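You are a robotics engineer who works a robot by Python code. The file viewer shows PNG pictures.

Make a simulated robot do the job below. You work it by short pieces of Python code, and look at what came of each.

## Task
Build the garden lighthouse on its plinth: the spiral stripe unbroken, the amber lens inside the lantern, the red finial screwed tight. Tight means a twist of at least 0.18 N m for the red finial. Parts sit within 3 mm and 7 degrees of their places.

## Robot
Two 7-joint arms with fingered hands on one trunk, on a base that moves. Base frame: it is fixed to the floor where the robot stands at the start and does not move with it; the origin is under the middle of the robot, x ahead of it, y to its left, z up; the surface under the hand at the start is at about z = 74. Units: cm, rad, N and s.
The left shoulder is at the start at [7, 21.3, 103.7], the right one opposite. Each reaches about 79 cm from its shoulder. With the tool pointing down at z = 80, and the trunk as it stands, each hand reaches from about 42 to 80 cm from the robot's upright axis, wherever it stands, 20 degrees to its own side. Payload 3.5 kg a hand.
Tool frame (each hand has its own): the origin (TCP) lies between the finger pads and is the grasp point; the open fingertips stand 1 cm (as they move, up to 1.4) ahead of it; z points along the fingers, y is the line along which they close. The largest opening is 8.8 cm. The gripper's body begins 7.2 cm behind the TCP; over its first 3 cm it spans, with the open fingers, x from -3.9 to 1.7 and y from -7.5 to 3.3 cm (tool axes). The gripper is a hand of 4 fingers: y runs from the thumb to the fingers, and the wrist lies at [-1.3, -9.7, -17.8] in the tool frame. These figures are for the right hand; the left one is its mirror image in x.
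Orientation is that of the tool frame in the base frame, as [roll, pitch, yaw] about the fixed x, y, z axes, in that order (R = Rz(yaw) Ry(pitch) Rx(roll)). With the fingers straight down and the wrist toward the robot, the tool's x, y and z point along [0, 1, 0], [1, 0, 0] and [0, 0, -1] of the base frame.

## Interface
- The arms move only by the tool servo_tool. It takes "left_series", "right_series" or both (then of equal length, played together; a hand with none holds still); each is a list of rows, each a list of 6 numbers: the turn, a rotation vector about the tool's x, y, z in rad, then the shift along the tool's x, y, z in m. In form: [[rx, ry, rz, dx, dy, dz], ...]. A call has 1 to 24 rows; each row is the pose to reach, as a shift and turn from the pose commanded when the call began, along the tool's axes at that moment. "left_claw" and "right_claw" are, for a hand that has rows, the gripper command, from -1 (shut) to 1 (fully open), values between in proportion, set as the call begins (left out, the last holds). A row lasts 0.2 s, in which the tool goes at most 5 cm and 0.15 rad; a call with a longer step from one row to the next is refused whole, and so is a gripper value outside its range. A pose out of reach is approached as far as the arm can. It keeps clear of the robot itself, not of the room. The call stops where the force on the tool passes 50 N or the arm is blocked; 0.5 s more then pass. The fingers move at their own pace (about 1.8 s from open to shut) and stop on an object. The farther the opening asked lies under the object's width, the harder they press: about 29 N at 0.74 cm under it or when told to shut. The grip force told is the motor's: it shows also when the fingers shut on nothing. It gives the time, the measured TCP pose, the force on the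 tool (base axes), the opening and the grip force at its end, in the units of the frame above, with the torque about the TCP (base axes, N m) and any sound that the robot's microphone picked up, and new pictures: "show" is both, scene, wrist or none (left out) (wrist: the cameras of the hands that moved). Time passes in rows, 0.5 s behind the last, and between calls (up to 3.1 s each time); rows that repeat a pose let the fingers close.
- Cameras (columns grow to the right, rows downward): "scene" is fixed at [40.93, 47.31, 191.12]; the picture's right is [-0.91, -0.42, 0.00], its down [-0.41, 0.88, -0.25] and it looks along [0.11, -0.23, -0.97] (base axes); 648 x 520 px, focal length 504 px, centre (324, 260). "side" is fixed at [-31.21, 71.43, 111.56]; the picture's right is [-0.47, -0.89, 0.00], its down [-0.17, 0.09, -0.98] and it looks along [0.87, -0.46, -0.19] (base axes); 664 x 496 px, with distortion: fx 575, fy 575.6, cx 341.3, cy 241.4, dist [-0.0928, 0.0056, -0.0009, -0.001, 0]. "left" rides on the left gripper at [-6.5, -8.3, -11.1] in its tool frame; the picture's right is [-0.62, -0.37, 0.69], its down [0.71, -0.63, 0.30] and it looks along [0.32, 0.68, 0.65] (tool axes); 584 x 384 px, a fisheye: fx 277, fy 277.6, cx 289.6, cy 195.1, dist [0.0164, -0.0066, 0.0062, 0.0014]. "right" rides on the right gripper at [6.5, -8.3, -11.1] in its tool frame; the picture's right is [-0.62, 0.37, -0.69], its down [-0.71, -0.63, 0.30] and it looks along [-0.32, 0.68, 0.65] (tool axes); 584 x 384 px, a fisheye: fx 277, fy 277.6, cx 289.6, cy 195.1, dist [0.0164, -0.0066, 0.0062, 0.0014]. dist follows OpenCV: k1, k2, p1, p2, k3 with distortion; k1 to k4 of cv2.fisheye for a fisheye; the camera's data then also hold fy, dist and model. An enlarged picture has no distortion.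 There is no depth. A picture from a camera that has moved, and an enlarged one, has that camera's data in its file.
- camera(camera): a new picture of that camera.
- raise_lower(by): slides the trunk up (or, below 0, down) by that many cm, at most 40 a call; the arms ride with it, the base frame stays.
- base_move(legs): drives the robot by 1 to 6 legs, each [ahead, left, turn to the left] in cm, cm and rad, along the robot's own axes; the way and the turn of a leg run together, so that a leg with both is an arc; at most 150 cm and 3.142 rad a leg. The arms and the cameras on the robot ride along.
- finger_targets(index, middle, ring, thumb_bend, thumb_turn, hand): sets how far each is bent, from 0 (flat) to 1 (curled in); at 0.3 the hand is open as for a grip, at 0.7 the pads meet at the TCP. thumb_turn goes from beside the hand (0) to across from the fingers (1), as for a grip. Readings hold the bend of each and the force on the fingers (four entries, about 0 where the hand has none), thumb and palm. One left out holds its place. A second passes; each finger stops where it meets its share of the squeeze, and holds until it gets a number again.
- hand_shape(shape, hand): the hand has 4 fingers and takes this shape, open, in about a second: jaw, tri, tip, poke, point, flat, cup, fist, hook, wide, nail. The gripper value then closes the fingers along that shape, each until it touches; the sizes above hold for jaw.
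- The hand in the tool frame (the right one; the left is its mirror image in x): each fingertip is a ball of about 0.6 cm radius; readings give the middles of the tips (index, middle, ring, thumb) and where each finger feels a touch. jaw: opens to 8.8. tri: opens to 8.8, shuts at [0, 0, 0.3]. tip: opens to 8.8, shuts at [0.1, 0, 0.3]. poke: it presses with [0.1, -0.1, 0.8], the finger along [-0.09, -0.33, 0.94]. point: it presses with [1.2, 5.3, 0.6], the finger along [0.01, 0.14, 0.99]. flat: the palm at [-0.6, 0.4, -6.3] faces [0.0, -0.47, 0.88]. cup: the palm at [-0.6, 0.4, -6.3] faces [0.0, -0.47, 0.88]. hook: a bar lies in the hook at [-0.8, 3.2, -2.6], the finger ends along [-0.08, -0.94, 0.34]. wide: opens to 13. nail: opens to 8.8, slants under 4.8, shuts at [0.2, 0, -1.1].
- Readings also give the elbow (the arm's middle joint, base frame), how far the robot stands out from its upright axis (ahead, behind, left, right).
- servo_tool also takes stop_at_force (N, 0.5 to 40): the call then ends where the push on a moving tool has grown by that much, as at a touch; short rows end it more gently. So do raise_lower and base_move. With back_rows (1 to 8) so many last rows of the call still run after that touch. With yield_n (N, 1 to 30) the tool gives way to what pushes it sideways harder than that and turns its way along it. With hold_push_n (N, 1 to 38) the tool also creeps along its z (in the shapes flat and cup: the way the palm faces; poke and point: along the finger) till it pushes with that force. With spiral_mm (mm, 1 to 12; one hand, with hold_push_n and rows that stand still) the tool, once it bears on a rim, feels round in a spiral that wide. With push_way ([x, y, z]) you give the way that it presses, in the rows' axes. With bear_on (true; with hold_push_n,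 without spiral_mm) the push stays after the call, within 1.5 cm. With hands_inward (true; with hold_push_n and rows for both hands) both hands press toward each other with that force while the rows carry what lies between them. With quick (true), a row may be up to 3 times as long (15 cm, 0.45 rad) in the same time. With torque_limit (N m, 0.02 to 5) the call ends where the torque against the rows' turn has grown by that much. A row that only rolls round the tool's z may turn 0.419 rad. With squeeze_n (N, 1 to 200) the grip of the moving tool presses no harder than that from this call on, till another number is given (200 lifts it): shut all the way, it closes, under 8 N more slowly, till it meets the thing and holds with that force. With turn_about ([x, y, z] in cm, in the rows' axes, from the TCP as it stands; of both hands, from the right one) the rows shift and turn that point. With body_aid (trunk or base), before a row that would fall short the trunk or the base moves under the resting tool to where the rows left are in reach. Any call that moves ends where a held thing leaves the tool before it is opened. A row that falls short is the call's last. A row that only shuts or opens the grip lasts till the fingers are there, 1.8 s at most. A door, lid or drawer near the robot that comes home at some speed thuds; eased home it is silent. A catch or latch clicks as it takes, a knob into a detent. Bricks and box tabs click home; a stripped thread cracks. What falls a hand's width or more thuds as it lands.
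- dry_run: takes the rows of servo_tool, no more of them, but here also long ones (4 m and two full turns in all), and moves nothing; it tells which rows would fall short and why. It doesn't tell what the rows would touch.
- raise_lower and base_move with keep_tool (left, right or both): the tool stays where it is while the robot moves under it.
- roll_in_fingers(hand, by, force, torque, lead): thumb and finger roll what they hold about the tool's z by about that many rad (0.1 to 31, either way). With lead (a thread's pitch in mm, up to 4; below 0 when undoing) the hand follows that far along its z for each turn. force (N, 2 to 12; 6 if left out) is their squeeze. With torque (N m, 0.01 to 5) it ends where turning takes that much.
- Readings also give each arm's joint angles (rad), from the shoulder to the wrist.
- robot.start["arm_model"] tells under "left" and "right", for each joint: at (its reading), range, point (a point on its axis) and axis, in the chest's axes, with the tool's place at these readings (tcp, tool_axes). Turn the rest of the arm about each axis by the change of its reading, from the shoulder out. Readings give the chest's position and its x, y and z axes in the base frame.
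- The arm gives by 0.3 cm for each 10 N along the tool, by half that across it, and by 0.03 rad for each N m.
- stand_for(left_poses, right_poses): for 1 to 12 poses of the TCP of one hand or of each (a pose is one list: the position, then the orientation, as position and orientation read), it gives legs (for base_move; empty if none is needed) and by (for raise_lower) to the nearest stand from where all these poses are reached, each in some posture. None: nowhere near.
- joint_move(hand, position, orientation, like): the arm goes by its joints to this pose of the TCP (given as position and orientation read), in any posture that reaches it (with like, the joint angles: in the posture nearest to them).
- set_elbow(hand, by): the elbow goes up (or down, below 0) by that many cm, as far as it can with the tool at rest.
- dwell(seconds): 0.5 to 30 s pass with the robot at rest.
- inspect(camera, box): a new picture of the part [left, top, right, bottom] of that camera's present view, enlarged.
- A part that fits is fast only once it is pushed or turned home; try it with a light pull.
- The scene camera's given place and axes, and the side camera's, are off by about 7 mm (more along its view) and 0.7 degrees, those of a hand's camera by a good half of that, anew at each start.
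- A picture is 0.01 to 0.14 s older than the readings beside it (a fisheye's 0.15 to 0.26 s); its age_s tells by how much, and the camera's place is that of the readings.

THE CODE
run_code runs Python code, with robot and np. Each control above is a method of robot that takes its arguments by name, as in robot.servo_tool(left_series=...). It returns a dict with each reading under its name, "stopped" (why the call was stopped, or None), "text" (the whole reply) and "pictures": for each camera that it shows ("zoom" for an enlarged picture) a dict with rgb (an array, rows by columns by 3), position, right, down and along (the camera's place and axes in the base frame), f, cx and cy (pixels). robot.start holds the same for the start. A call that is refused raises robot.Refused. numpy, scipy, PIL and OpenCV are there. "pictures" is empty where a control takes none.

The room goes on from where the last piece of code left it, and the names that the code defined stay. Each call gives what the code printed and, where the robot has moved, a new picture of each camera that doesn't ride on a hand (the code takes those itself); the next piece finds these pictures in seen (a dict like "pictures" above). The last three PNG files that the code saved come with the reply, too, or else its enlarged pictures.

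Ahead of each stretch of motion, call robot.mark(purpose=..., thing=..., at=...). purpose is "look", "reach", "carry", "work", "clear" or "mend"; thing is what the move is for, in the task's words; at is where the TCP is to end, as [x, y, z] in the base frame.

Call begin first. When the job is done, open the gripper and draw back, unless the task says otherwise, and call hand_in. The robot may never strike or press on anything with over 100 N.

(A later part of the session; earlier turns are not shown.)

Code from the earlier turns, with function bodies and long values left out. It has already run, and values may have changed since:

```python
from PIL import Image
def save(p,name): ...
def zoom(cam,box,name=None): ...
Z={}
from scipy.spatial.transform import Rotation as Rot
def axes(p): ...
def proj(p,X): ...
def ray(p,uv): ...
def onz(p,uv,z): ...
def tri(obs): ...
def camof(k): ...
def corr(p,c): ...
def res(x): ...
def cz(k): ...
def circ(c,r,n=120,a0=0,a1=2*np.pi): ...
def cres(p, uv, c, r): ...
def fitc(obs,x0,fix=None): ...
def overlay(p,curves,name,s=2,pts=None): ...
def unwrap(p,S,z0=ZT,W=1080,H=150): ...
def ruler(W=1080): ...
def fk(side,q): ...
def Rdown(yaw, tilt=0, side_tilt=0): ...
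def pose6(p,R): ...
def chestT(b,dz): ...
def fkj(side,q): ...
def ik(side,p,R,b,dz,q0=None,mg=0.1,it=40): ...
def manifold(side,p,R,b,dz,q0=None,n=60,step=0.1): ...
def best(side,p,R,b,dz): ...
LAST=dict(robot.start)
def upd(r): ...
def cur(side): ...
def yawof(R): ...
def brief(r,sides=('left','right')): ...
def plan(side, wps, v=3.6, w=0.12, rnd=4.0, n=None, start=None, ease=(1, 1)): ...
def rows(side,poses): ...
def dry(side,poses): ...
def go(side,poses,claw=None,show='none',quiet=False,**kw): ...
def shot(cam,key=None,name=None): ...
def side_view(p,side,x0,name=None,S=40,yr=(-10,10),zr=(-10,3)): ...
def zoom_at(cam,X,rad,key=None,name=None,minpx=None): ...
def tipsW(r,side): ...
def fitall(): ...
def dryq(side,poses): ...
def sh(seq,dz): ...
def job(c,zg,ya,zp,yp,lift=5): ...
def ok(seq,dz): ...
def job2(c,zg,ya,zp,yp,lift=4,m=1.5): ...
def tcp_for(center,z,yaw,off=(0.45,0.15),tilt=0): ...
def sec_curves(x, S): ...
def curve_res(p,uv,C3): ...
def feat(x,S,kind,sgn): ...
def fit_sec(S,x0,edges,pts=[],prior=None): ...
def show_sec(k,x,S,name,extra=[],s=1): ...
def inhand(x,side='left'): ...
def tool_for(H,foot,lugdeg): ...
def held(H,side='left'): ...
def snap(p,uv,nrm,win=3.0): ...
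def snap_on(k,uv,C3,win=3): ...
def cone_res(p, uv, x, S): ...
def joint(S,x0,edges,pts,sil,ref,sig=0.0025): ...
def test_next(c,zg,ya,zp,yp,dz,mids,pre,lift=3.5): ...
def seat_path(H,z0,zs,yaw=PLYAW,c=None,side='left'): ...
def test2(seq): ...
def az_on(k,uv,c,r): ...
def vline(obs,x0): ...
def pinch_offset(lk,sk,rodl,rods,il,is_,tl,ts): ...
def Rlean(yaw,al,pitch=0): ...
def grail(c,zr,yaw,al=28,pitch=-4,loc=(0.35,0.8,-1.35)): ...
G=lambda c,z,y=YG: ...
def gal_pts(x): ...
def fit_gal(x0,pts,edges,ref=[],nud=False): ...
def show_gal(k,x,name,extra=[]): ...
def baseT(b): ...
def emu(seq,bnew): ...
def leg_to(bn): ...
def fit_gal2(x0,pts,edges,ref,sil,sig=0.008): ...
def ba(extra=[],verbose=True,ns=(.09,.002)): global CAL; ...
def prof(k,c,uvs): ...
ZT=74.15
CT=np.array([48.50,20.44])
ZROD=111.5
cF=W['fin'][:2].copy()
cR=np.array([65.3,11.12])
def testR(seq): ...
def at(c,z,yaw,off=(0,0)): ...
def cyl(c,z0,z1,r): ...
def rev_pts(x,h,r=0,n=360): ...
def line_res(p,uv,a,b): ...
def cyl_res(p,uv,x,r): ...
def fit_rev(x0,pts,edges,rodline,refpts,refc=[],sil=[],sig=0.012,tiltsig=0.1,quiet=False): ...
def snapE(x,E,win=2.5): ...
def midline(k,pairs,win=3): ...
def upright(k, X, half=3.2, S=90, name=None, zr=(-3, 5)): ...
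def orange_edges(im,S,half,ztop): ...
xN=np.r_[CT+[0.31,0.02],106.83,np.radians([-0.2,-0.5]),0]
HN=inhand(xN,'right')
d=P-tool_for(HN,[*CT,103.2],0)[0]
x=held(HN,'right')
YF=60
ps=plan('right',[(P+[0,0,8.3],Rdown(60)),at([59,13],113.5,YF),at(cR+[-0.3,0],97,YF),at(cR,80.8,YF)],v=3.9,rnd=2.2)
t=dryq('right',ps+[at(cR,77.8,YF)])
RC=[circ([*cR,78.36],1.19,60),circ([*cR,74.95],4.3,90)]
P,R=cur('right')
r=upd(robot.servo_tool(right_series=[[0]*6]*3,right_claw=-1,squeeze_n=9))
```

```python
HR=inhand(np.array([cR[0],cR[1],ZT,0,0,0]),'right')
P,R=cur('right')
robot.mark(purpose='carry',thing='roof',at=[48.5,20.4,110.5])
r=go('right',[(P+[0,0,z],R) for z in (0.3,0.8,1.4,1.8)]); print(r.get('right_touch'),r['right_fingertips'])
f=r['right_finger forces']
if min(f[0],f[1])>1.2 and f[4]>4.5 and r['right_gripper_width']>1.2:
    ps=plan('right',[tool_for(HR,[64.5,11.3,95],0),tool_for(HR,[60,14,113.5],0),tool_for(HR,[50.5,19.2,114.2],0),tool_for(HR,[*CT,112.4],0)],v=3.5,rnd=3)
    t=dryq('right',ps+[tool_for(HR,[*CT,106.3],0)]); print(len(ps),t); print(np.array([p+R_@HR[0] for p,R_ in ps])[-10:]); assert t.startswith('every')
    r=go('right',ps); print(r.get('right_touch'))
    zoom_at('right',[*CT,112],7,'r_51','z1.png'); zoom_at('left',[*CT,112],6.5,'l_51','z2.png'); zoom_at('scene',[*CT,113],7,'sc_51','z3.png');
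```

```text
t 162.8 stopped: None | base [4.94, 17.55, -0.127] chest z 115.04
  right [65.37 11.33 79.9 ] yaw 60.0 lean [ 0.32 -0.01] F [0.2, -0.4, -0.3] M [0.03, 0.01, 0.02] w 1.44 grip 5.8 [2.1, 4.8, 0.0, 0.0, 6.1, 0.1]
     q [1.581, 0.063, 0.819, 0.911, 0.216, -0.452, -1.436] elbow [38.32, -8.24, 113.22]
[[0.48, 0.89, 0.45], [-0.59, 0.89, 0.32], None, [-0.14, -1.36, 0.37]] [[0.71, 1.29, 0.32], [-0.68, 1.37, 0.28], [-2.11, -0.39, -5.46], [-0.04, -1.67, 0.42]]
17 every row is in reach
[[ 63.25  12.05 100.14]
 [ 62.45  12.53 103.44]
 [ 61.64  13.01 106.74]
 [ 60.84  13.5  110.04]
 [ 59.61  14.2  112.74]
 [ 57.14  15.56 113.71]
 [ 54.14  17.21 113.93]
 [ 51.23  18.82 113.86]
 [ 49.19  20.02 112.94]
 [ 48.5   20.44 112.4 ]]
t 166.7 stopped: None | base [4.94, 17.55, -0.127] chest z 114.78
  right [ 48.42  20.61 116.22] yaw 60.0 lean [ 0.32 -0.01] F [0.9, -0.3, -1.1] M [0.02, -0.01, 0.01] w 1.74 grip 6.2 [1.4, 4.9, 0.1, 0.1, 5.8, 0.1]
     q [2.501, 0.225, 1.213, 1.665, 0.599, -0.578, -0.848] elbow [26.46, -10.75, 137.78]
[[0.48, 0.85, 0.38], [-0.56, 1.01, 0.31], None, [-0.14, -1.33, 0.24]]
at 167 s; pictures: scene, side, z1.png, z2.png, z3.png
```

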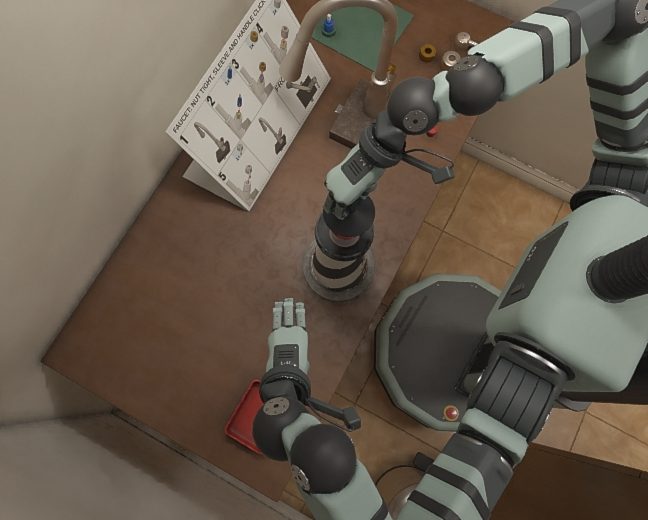

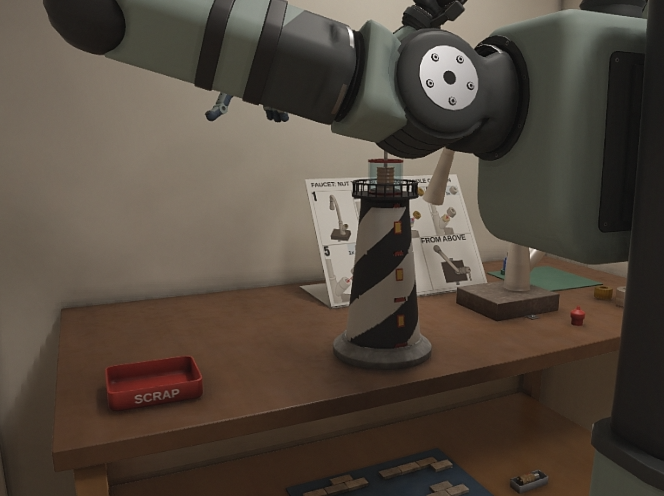

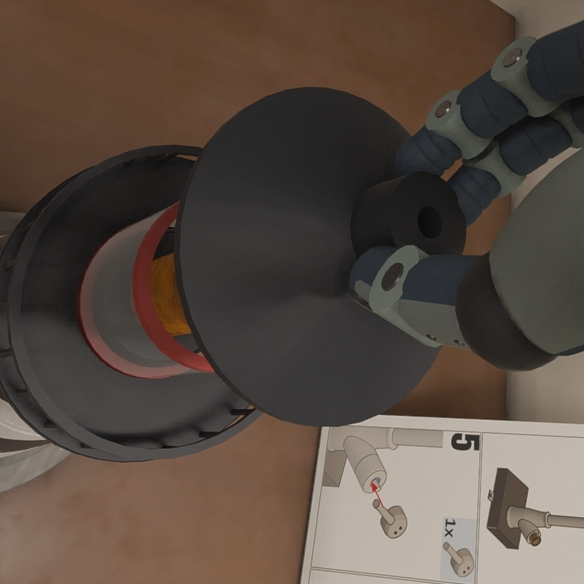

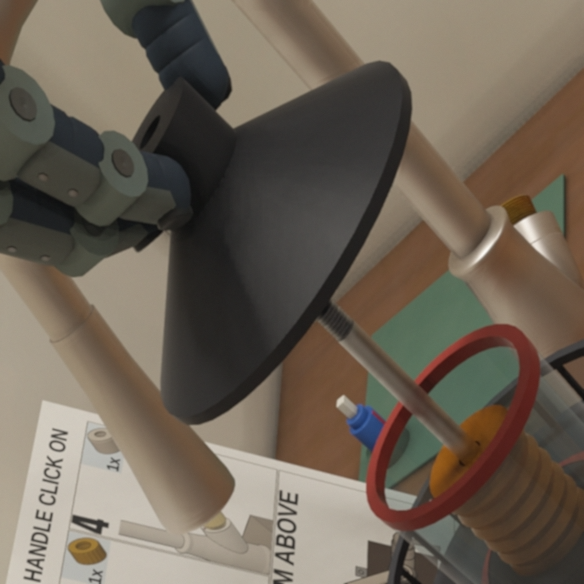

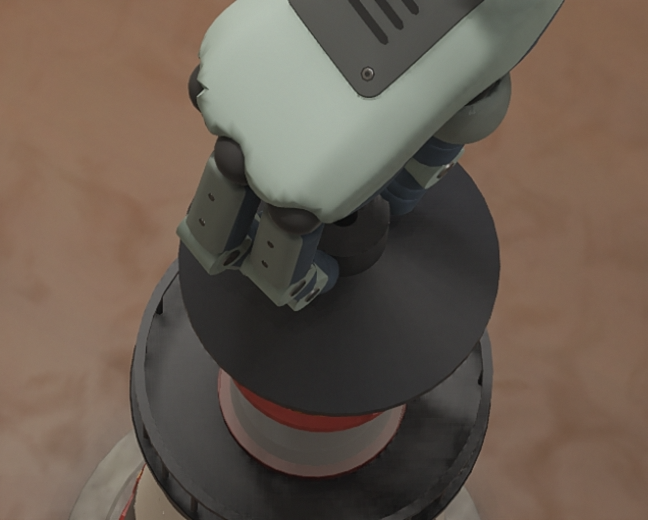

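```python
import inspect as _i
print(HR)
print(cur('right'))
```

```text
(array([-0.02, -0.03,  3.94]), array([[-0.87,  0.5 , -0.  ],
       [ 0.5 ,  0.87,  0.  ],
       [ 0.01, -0.  , -1.  ]]))
(array([ 48.42,  20.61, 116.22]), array([[-0.87,  0.5 ,  0.01],
       [ 0.5 ,  0.87, -0.  ],
       [-0.  ,  0.  , -1.  ]]))
at 167 s; pictures: none, as the robot has not moved
```

```python
x0=held(HR,'right'); print(x0)
ims=[]
for k in ['r_51','l_51']:
    im,u=upright(k,[*CT,ZROD],half=6,S=60,name=f'/tmp/u_{k}.png',zr=(-5,7))
overlay(cz('l_51'),[rev_pts(x0,0.45,4.3),rev_pts(x0,0,0.38),rev_pts(x0,0,2.4),circ([*CT,ZROD],0.3),circ([*CT,107.05],2.87)],'/tmp/o_l.png')
```

```text
[ 48.44  20.57 112.28   0.     0.    -0.  ]
r_51 right is [ 0.39 -0.92]
l_51 right is [-0.91 -0.41]
at 167 s; pictures: u_r_51.png, u_l_51.png, o_l.png
```

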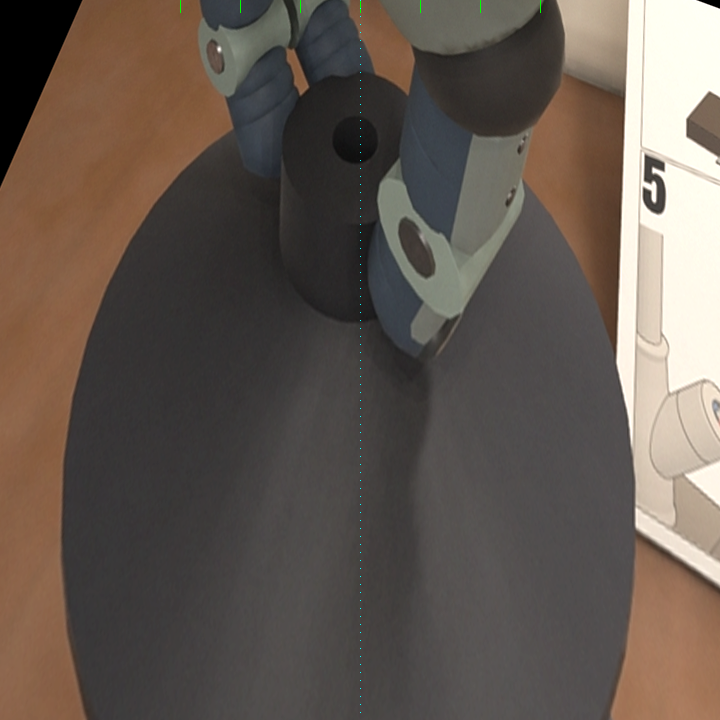

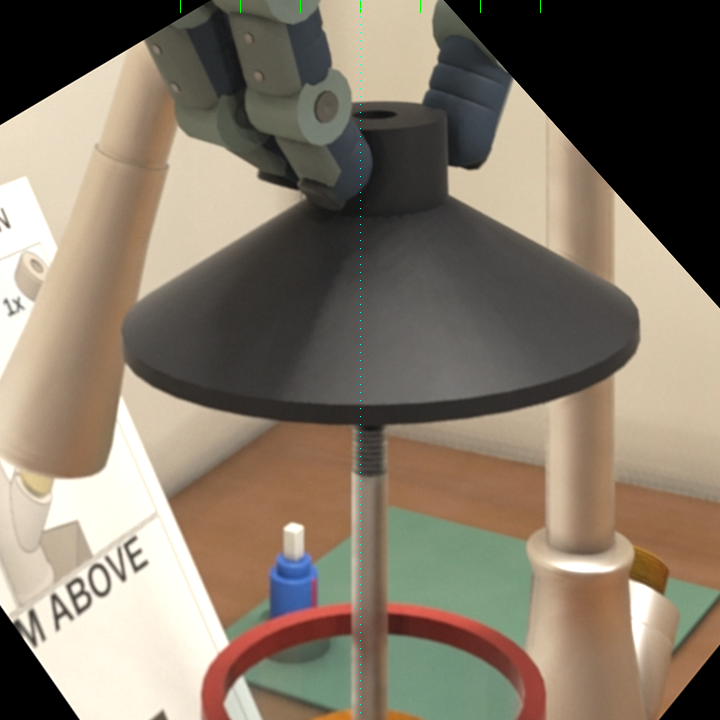

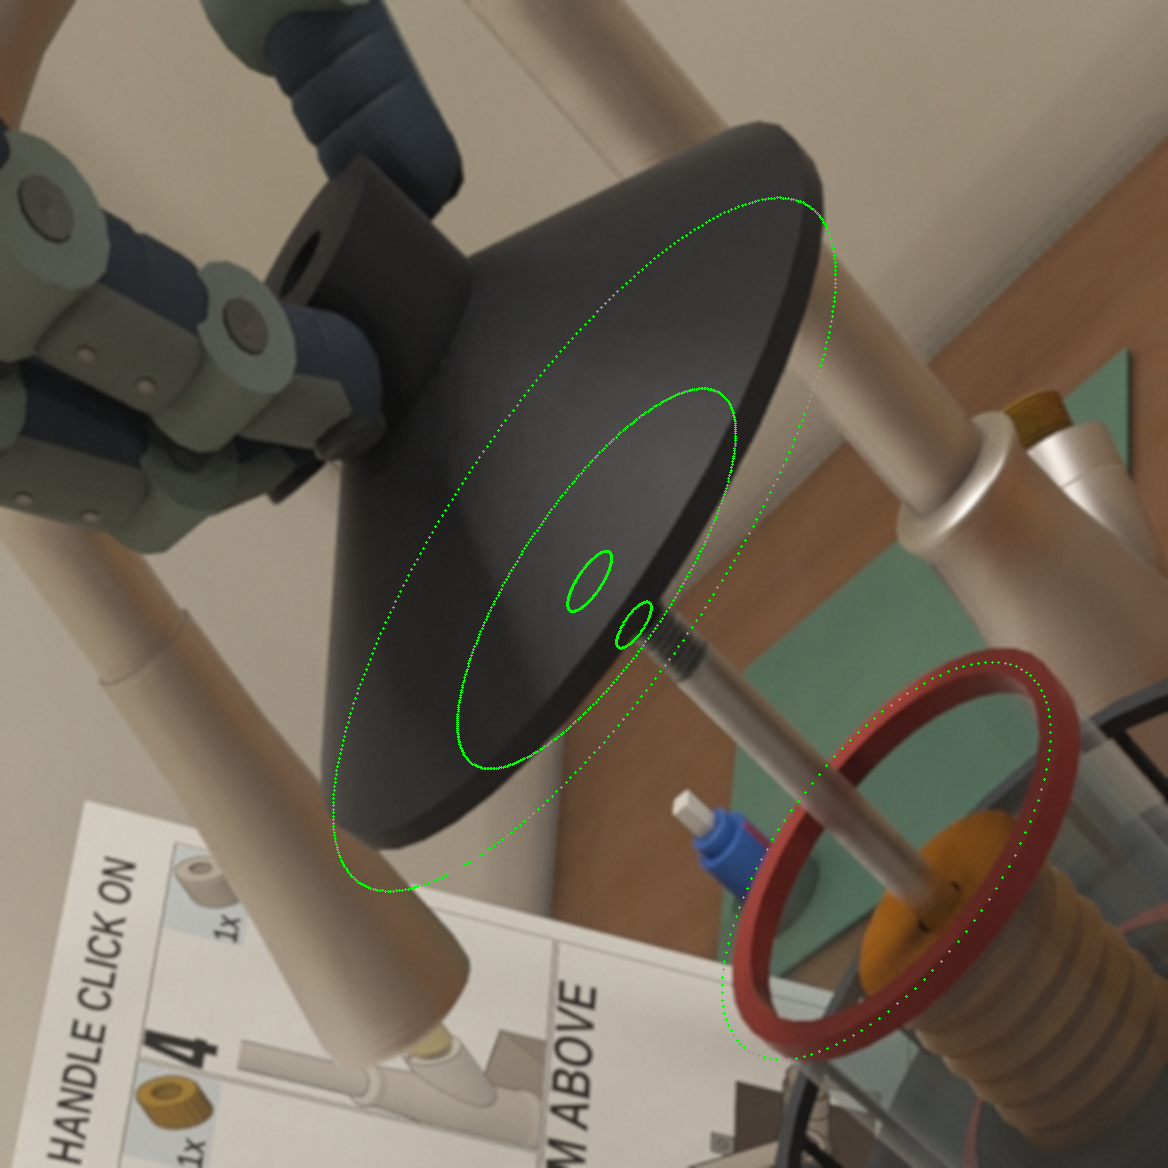

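```python
p=zoom_at('right',[*CT,108],9,key='r_52',name='/tmp/r52.png')
im,u=upright('r_52',[*CT,ZROD],half=7,S=40,name='/tmp/u_r52.png',zr=(-22,7))
p=robot.camera(camera='right')['pictures']['right']; Image.fromarray(np.asarray(p['rgb']).astype('uint8')).resize((1168,768)).save('/tmp/rf.png')
```

```text
r_52 right is [ 0.39 -0.92]
at 167 s; pictures: r52.png, u_r52.png, rf.png
```

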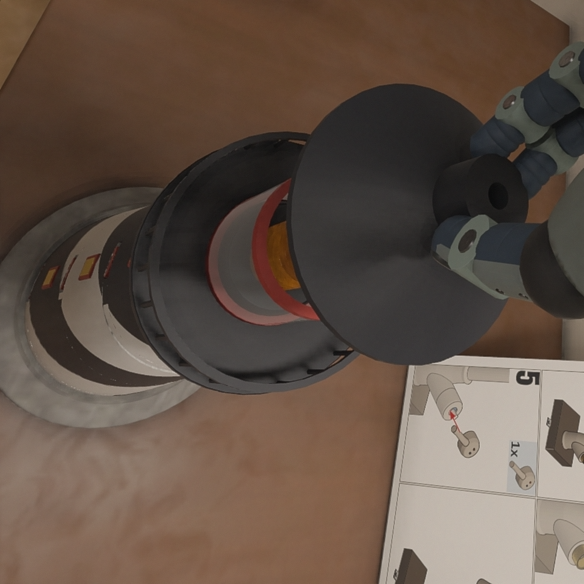

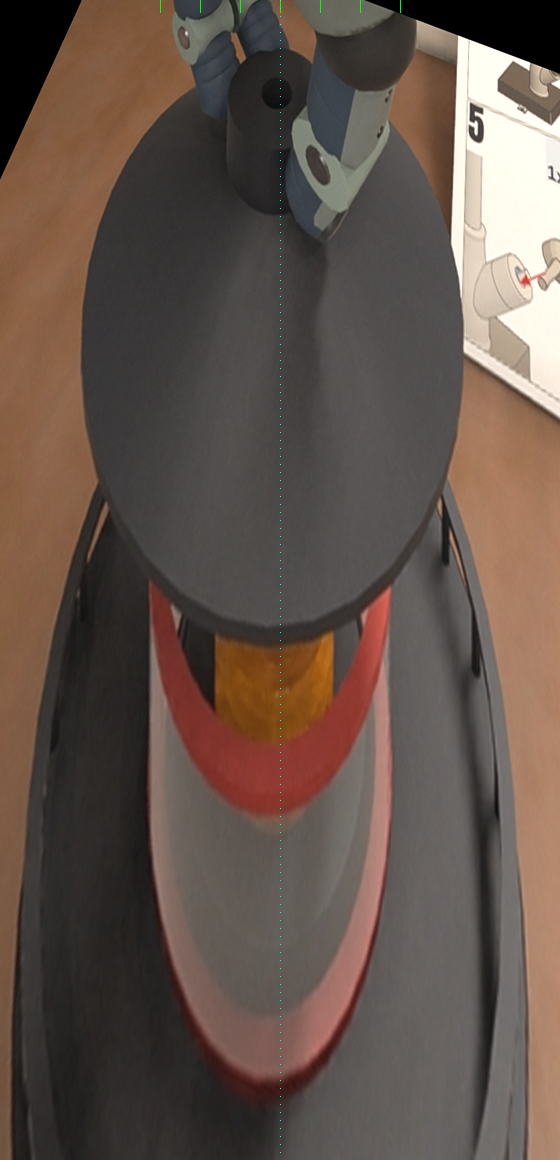

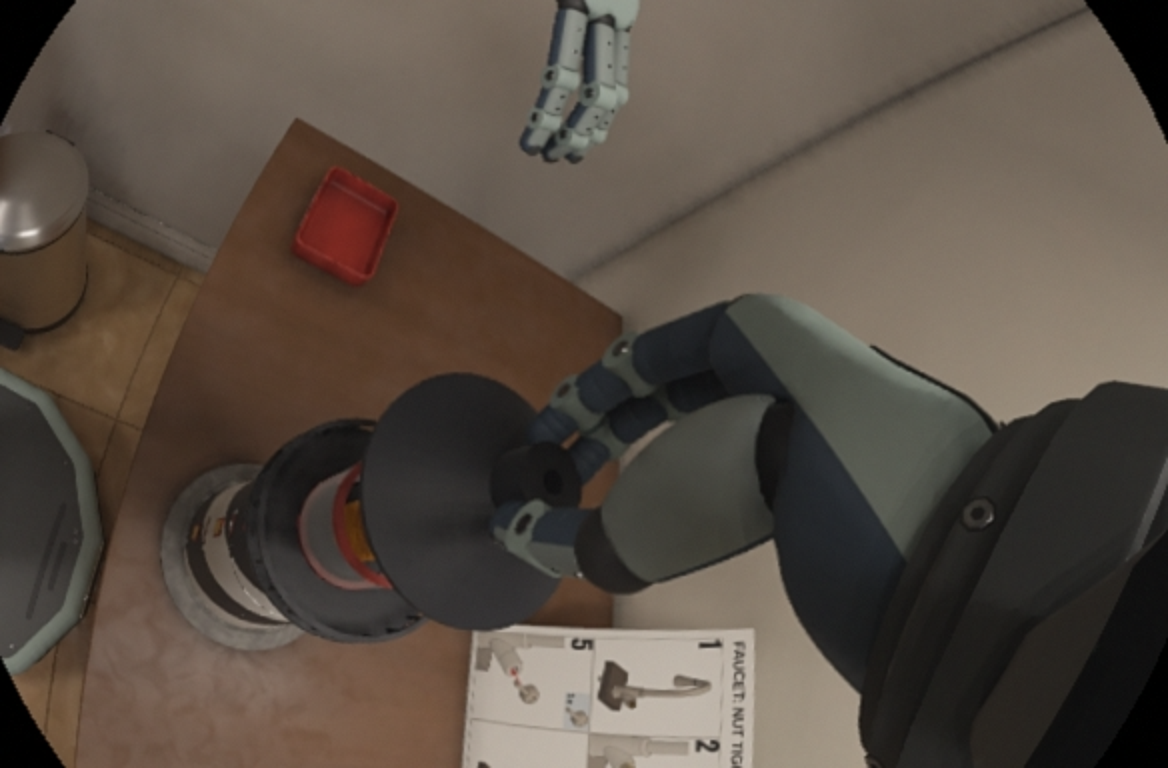

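```python
P,R=cur('right'); foot=np.r_[x0[:2],112.4]
dR=Rot.from_rotvec(np.radians([-0.4,-2.0,0])).as_matrix()
sh=np.array([0.155,0.10,0])
P1=foot+sh+dR@(P-foot); R1=dR@R
print(P1-P)
poses=[(P+(P1-P)*0.6+[0,0,-0.1],Rot.from_rotvec(np.radians([-0.24,-1.2,0])).as_matrix()@R),(P1+[0,0,-0.3],R1),(P1+[0,0,-0.6],R1)]
for dz in [1.0,1.35,1.7,2.05,2.4,2.9,3.4,3.9,4.4,4.9]: poses.append((P1+[0,0,-dz],R1))
robot.mark(purpose='carry',thing='roof',at=[float(v) for v in P1+[0,0,-5.8]])
r=go('right',poses,stop_at_force=3)
zoom_at('left',[*CT,110],7.5,key='l_53'); zoom_at('right',[*CT,108],9,key='r_53')
upright('l_53',[*CT,ZROD],half=6,S=60,name='/tmp/u_l.png',zr=(-8,6)); upright('r_53',[*CT,ZROD],half=7,S=40,name='/tmp/u_r.png',zr=(-22,7));
```

```text
[ 0.02  0.13 -0.  ]
t 169.7 stopped: None | base [4.94, 17.55, -0.127] chest z 114.77
  right [ 48.56  20.61 111.38] yaw 60.1 lean [ 2.26 -0.67] F [-0.3, 0.0, -0.8] M [-0.01, 0.01, 0.01] w 1.67 grip 6.9 [1.3, 5.0, 0.0, 0.0, 6.1, 0.1]
     q [2.445, 0.232, 1.173, 1.789, 0.555, -0.403, -0.848] elbow [28.1, -11.31, 136.5]
l_53 right is [-0.91 -0.41]
r_53 right is [ 0.39 -0.92]
at 170 s; pictures: scene, side, u_l.png, u_r.png
```

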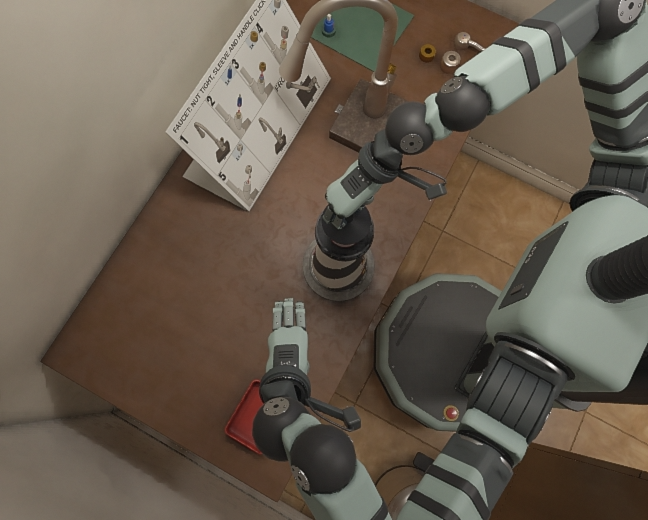

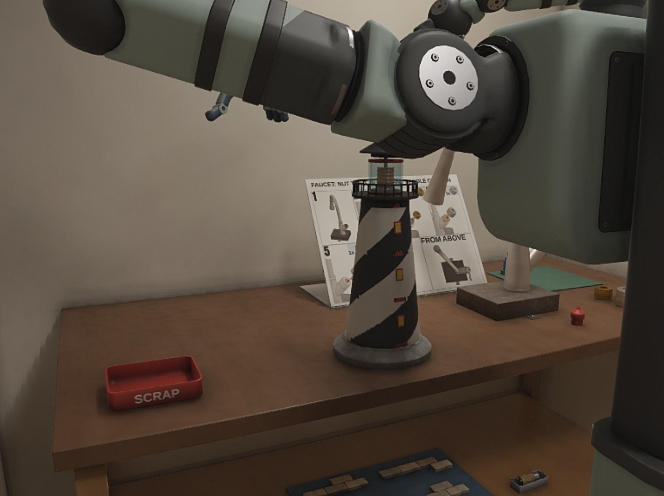

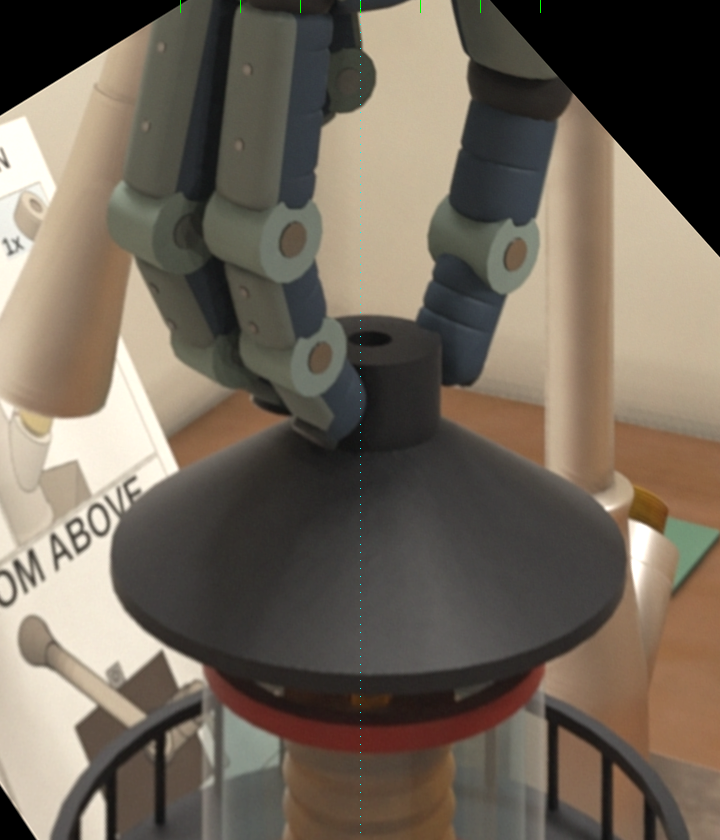

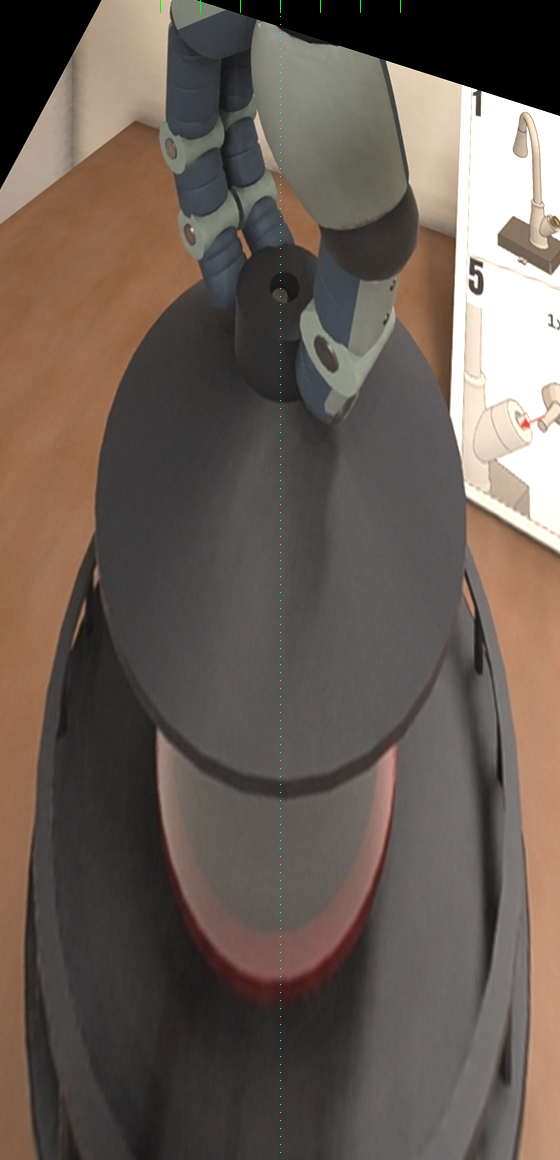

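```python
P,R=cur('right')
poses=[(P+[0,0,-dz],R) for dz in [0.3,0.55,0.75,0.9,1.05,1.2,1.35,1.5]]
r=go('right',poses,stop_at_force=3.5)
zoom_at('left',[*CT,109],7.5,key='l_54'); zoom_at('right',[*CT,108],9,key='r_54'); zoom_at('side',[*CT,106],8,key='s_54',name='/tmp/s54.png')
upright('l_54',[*CT,ZROD],half=6,S=60,name='/tmp/u_l.png',zr=(-9,4)); upright('r_54',[*CT,ZROD],half=7,S=40,name='/tmp/u_r.png',zr=(-22,7));
```

```text
t 171.9 stopped: stopped in row 8 (right hand): the force on the tool changed by as much as was asked; the commanded pose now lies on the row's line, as far along as the tool got | base [4.94, 17.55, -0.127] chest z 114.77
  right [ 48.44  20.52 110.24] yaw 60.1 lean [ 2.26 -0.67] F [0.4, -0.6, 1.4] M [0.0, 0.04, -0.01] w 1.61 grip 8.1 [1.4, 5.3, 0.0, 0.1, 7.4, 0.1]
     q [2.433, 0.232, 1.162, 1.808, 0.545, -0.375, -0.848] elbow [28.26, -10.99, 136.34]
l_54 right is [-0.91 -0.41]
r_54 right is [ 0.39 -0.92]
at 172 s; pictures: scene, side, s54.png, u_l.png, u_r.png
```

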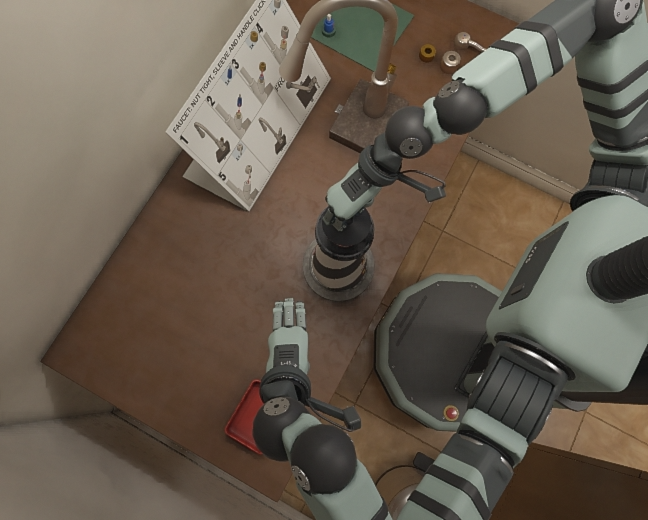

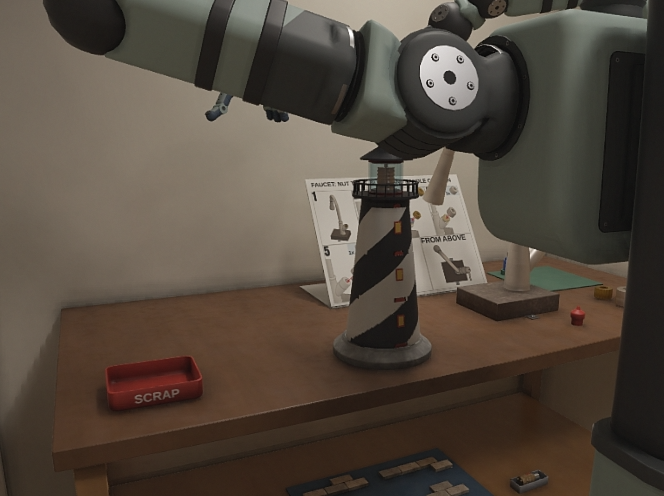

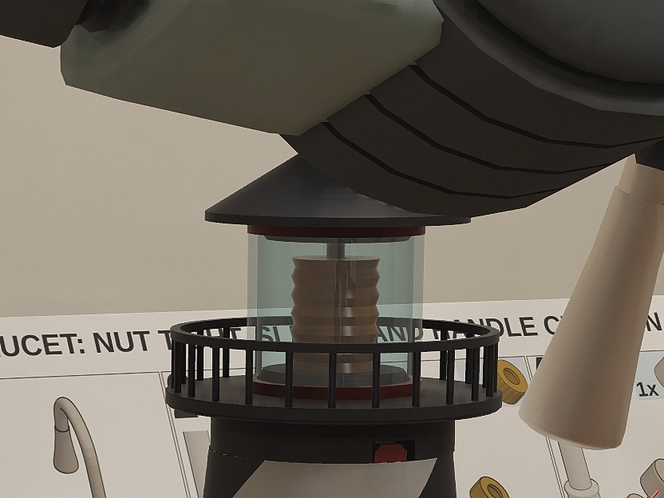

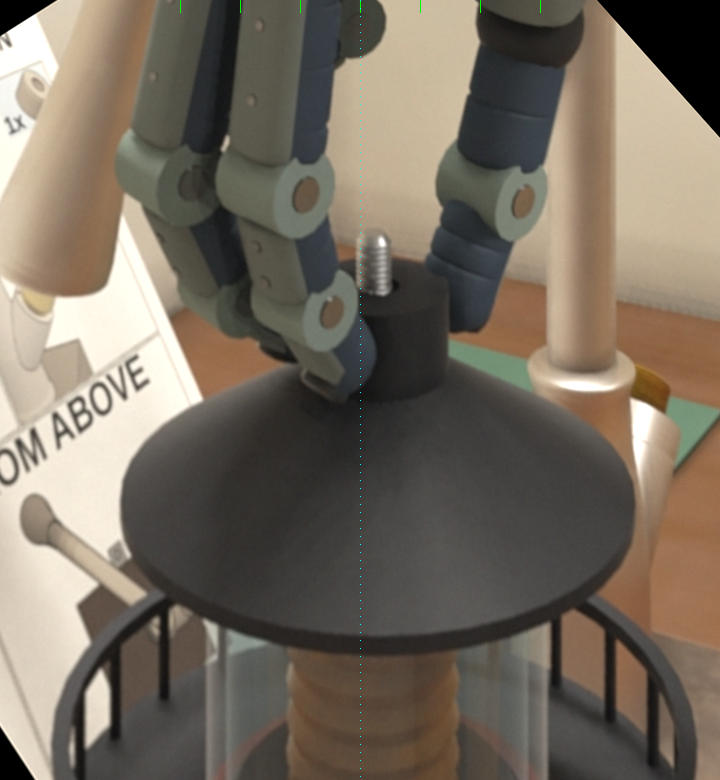

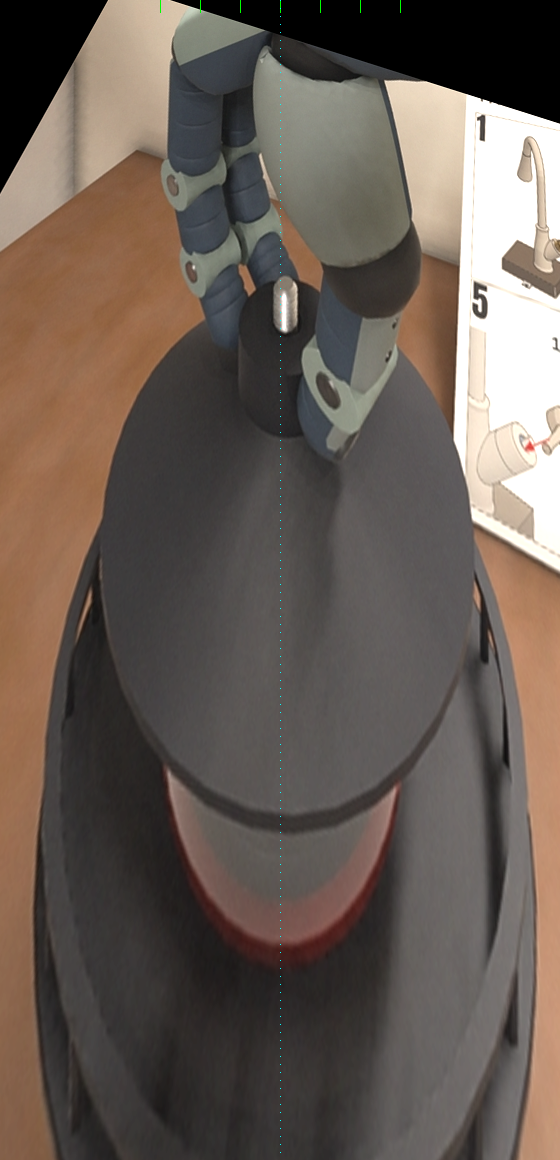

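```python
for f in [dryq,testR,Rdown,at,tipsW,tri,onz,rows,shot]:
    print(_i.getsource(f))
print(cF)
pS=zoom_at('side',[*cF[:2],ZT+2],4,key='s_55')
prof=[(1.1,0),(1.1,1.05),(1.4,1.6),(1.4,2.35),(0.4,3.1)]
overlay(cz('s_55'),[circ([*cF[:2],ZT+h],r_,40) for r_,h in prof],'/tmp/oS.png',s=1)
Image.fromarray(np.clip(np.asarray(Z['s_55']['rgb'])*1.6,0,255).astype('uint8')).save('/tmp/s55.png')
print({k:v for k,v in LAST.items() if k.startswith('right')})
print(robot.start['arm_model']['right'])
```

```text
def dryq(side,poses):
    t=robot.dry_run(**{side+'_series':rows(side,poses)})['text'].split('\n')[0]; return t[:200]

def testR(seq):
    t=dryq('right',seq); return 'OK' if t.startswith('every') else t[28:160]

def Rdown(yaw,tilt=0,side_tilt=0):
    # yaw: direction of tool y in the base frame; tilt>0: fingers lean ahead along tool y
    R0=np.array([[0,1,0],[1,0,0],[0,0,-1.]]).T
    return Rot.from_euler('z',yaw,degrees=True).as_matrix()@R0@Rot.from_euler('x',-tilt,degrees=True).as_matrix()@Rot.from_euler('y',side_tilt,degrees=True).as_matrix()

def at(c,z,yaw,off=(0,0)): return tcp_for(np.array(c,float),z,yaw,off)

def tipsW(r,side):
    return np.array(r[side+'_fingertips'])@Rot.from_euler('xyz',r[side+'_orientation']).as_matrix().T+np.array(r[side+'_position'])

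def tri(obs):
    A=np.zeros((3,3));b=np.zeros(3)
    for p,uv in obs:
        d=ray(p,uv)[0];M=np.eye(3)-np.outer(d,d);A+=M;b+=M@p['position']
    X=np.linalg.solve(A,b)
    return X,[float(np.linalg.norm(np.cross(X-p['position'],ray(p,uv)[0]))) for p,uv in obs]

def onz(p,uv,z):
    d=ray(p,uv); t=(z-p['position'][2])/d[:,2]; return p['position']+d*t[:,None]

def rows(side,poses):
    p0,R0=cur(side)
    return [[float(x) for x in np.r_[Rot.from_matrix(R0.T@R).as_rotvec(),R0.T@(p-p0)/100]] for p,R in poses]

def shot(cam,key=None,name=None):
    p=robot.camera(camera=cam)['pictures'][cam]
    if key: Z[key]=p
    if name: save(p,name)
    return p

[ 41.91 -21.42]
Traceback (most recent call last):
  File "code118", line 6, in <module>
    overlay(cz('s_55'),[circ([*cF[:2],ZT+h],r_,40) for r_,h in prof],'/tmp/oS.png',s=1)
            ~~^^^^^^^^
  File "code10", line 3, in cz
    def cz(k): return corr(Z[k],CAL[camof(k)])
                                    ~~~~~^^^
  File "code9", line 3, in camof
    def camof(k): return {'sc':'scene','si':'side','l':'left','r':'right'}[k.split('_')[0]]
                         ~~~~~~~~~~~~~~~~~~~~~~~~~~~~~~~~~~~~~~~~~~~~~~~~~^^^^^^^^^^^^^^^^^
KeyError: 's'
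at 172 s; pictures: 655_zoom.png
```

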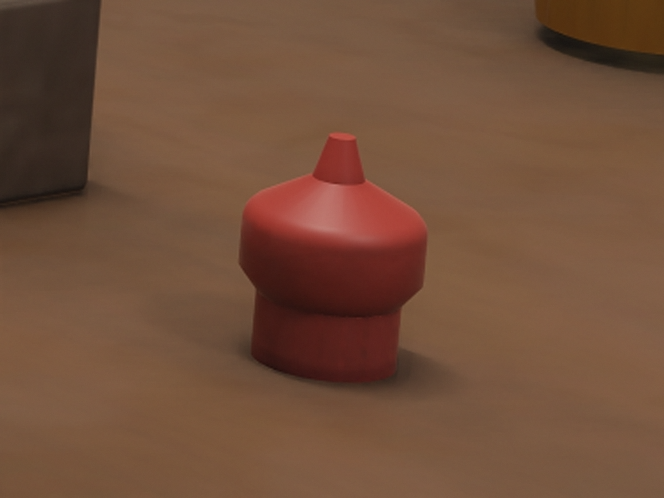

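```python
Z['si_55']=Z['s_55']
overlay(cz('si_55'),[circ([*cF[:2],ZT+h],r_,40) for r_,h in prof],'/tmp/oS.png',s=1)
print({k:v for k,v in LAST.items() if k.startswith('right')})
for j in robot.start['arm_model']['right'].items(): print(j)
P,R=cur('right')
for yaw in [-10,0,15,30]:
    seq=[(P+[0,0,4.5],R),(np.array([45,2,113.]),Rdown(40)),(np.array([*cF,90.]),Rdown(yaw)),(np.array([*cF,83.]),Rdown(yaw)),(np.array([*cF,76.4]),Rdown(yaw))]
    print(yaw,robot.dry_run(right_series=rows('right',seq))['text'][:500])
```

```text
{'right_position': [48.44, 20.52, 110.24], 'right_orientation': [3.132, 0.04, 2.619], 'right_contact_force': [0.4, -0.6, 1.4], 'right_moment': [0.0, 0.04, -0.01], 'right_gripper_width': 1.61, 'right_finger_force': 8.1, 'right_shape': 'tri', 'right_bend': [0.64, 0.64, 1.0, 0.62, 1.0], 'right_finger forces': [1.4, 5.3, 0.0, 0.1, 7.4, 0.1], 'right_fingertips': [[0.87, 1.38, 0.28], [-0.84, 1.15, 0.34], [-2.11, -0.27, -5.46], [0.0, -1.59, 0.26]], 'right_joint angles': [2.433, 0.232, 1.162, 1.808, 0.545, -0.375, -0.848], 'right_elbow': [28.26, -10.99, 136.34], "right joints allow a turn about the tool's z of": [1.396, -1.92], 'right_mean force': [-0.19, 0.18, 0.16], 'right_touch': [[0.63, 0.81, 0.32], [-0.67, 0.94, 0.32], None, [-0.15, -1.14, 0.27]]}
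('at', [2.56686, 0.00489, 0.77999, 1.53467, 0.79116, -0.37437, -0.03246])
('range', [[-1.15192, 2.96706], [-0.40143, 2.56563], [-2.56563, 2.56563], [0.03491, 2.51327], [-1.46608, 1.46608], [-2.00713, 2.00713], [-3.00197, 3.00197]])
('point', [[6.73, -14.63, 0.02], [6.73, -21.38, 0.01], [11.53, -21.43, 7.46], [24.44, -19.51, 23.72], [39.65, -4.03, 18.42], [45.83, -4.11, 14.66], [49.16, -4.1, 10.28]])
('axis', [[0.0, -1.0, -0.0009], [0.8408, 0.0005, -0.5414], [0.5414, -0.0057, 0.8408], [-0.5894, 0.7105, 0.3843], [-0.5194, 0.0311, -0.854], [-0.0256, -0.9995, -0.0208], [0.6051, 0.001, -0.7962]])
('slides', [False, False, False, False, False, False, False])
('tcp', [55.59, -2.82, -3.08])
('tool_axes', [[-0.0002, 1.0, 0.0011], [1.0, 0.0002, 0.0041], [0.0041, 0.0011, -1.0]])
('ax', array([[ 0.  , -1.  , -0.  ],
       [ 0.84,  0.  , -0.54],
       [ 0.54, -0.01,  0.84],
       [-0.59,  0.71,  0.38],
       [-0.52,  0.03, -0.85],
       [-0.03, -1.  , -0.02],
       [ 0.61,  0.  , -0.8 ]]))
('pt', array([[  6.73, -14.63,   0.02],
       [  6.73, -21.38,   0.01],
       [ 11.53, -21.43,   7.46],
       [ 24.44, -19.51,  23.72],
       [ 39.65,  -4.03,  18.42],
       [ 45.83,  -4.11,  14.66],
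       [ 49.16,  -4.1 ,  10.28]]))
('rg', array([[-1.15,  2.97],
       [-0.4 ,  2.57],
       [-2.57,  2.57],
       [ 0.03,  2.51],
       [-1.47,  1.47],
       [-2.01,  2.01],
       [-3.  ,  3.  ]]))
('K', [array([[ 0.,  0., -1.],
       [-0.,  0., -0.],
       [ 1.,  0.,  0.]]), array([[ 0.  ,  0.54,  0.  ],
       [-0.54,  0.  , -0.84],
       [-0.  ,  0.84,  0.  ]]), array([[ 0.  , -0.84, -0.01],
       [ 0.84,  0.  , -0.54],
       [ 0.01,  0.54,  0.  ]]), array([[ 0.  , -0.38,  0.71],
       [ 0.38,  0.  ,  0.59],
       [-0.71, -0.59,  0.  ]]), array([[ 0.  ,  0.85,  0.03],
       [-0.85,  0.  ,  0.52],
       [-0.03, -0.52,  0.  ]]), array([[ 0.  ,  0.02, -1.  ],
       [-0.02,  0.  ,  0.03],
       [ 1.  , -0.03,  0.  ]]), array([[ 0.  ,  0.8 ,  0.  ],
       [-0.8 ,  0.  , -0.61],
       [-0.  ,  0.61,  0.  ]])])
-10 every row is in reach
right fingertips at the last pose, as now bent (base frame): [[43.4, -20.7, 75.9], [43.0, -22.2, 75.9], [41.3, -23.3, 81.7], [40.4, -21.0, 75.9]]
0 every row is in reach
right fingertips at the last pose, as now bent (base frame): [[43.3, -20.4, 75.9], [43.2, -22.0, 75.9], [41.7, -23.4, 81.7], [40.4, -21.2, 75.9]]
15 every row is in reach
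right fingertips at the last pose, as now bent (base frame): [[43.0, -20.1, 75.9], [43.3, -21.7, 75.9], [42.2, -23.4, 81.7], [40.4, -21.7, 75.9]]
30 every row is in reach
right fingertips at the last pose, as now bent (base frame): [[42.7, -19.9, 75.9], [43.4, -21.3, 75.9], [42.8, -23.2, 81.7], [40.6, -22.0, 75.9]]
at 172 s; pictures: scene, side, oS.png
```

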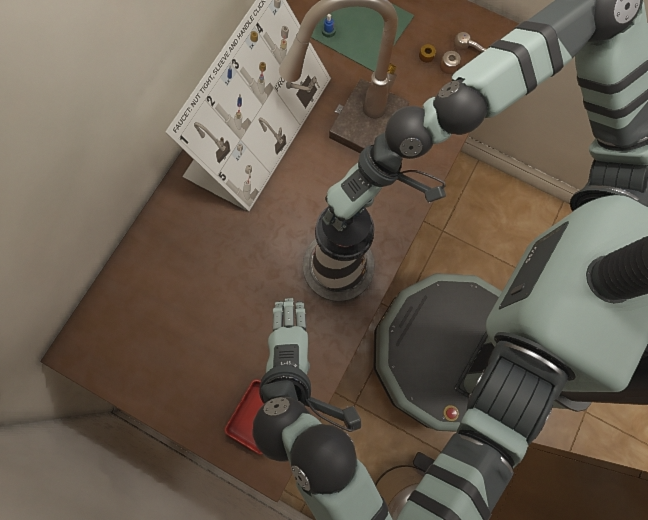

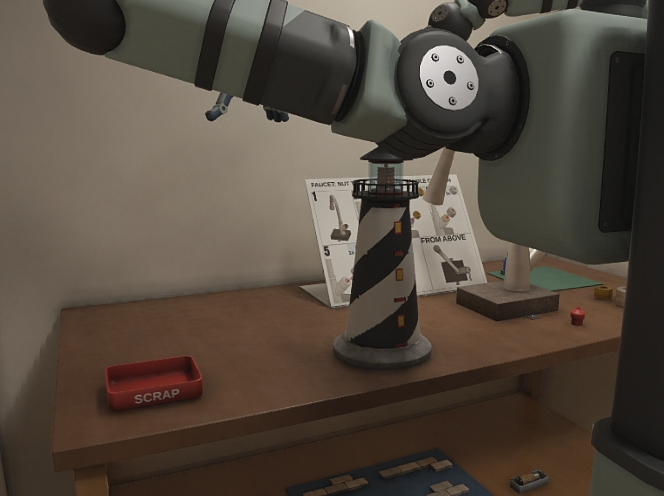

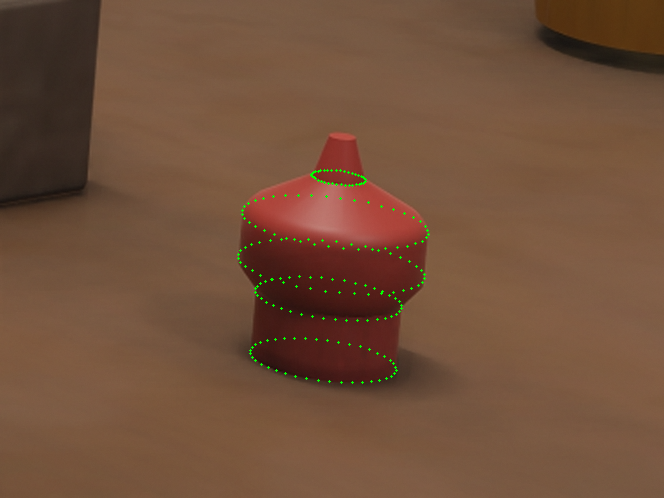

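```python
P,R=cur('right')
robot.mark(purpose='clear',thing='roof',at=[48.4,20.5,114.8])
r=go('right',[(P,R),(P+[0,0,0.8],R),(P+[0,0,2.5],R),(P+[0,0,4.5],R)],claw=0.1,quiet=True)
print(r['stopped'],r['right_position'],r['right_gripper_width'])
robot.mark(purpose='reach',thing='red finial',at=[float(cF[0]),float(cF[1]),82.0])
poses=plan('right',[([45.5,5,114.5],Rdown(40)),([cF[0],cF[1]+1,91.],Rdown(5)),([*cF,82.],Rdown(5))],v=4.0,rnd=6)
print(len(poses),testR(poses))
r=go('right',poses)
r=upd(robot.hand_shape(shape='tip',hand='right')); brief(r,('right',)); print(r['right_fingertips'],r['right_bend'])
zoom_at('right',[*cF,ZT+3.5],6,key='r_56',name='/tmp/r56.png')
zoom_at('left',[*CT,109.5],5,key='l_56',name='/tmp/l56.png');
```

```text
None [48.47, 20.58, 114.78] 4.9
17 OK
t 179.0 stopped: None | base [4.94, 17.55, -0.127] chest z 114.56
  right [ 42.09 -21.28  81.76] yaw 5.2 lean [-0.05  0.28] F [0.8, 0.0, 0.7] M [-0.01, -0.01, 0.02] w 4.89 grip 0.1 [0.0, 0.0, 0.1, 0.1, 0.0, 0.1]
     q [2.271, 1.419, 0.367, 2.121, 0.435, 0.361, -1.368] elbow [10.98, -34.26, 116.28]
t 179.9 stopped: None | base [4.94, 17.55, -0.127] chest z 114.56
  right [ 42.09 -21.29  81.75] yaw 5.2 lean [-0.05  0.28] F [0.2, 0.8, 0.2] M [-0.03, 0.0, 0.0] w 8.22 grip 0.1 [0.1, 0.0, 0.0, 0.0, 0.1, 0.0]
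     q [2.269, 1.419, 0.367, 2.121, 0.435, 0.361, -1.367] elbow [10.98, -34.26, 116.28]
[[-0.02, 4.96, 0.14], [-0.84, -0.29, -3.47], [-2.12, -0.67, -4.61], [-0.09, -5.06, 0.08]] [0.3, 0.9, 0.95, 0.35, 0.98]
at 180 s; pictures: scene, side, r56.png, l56.png
```

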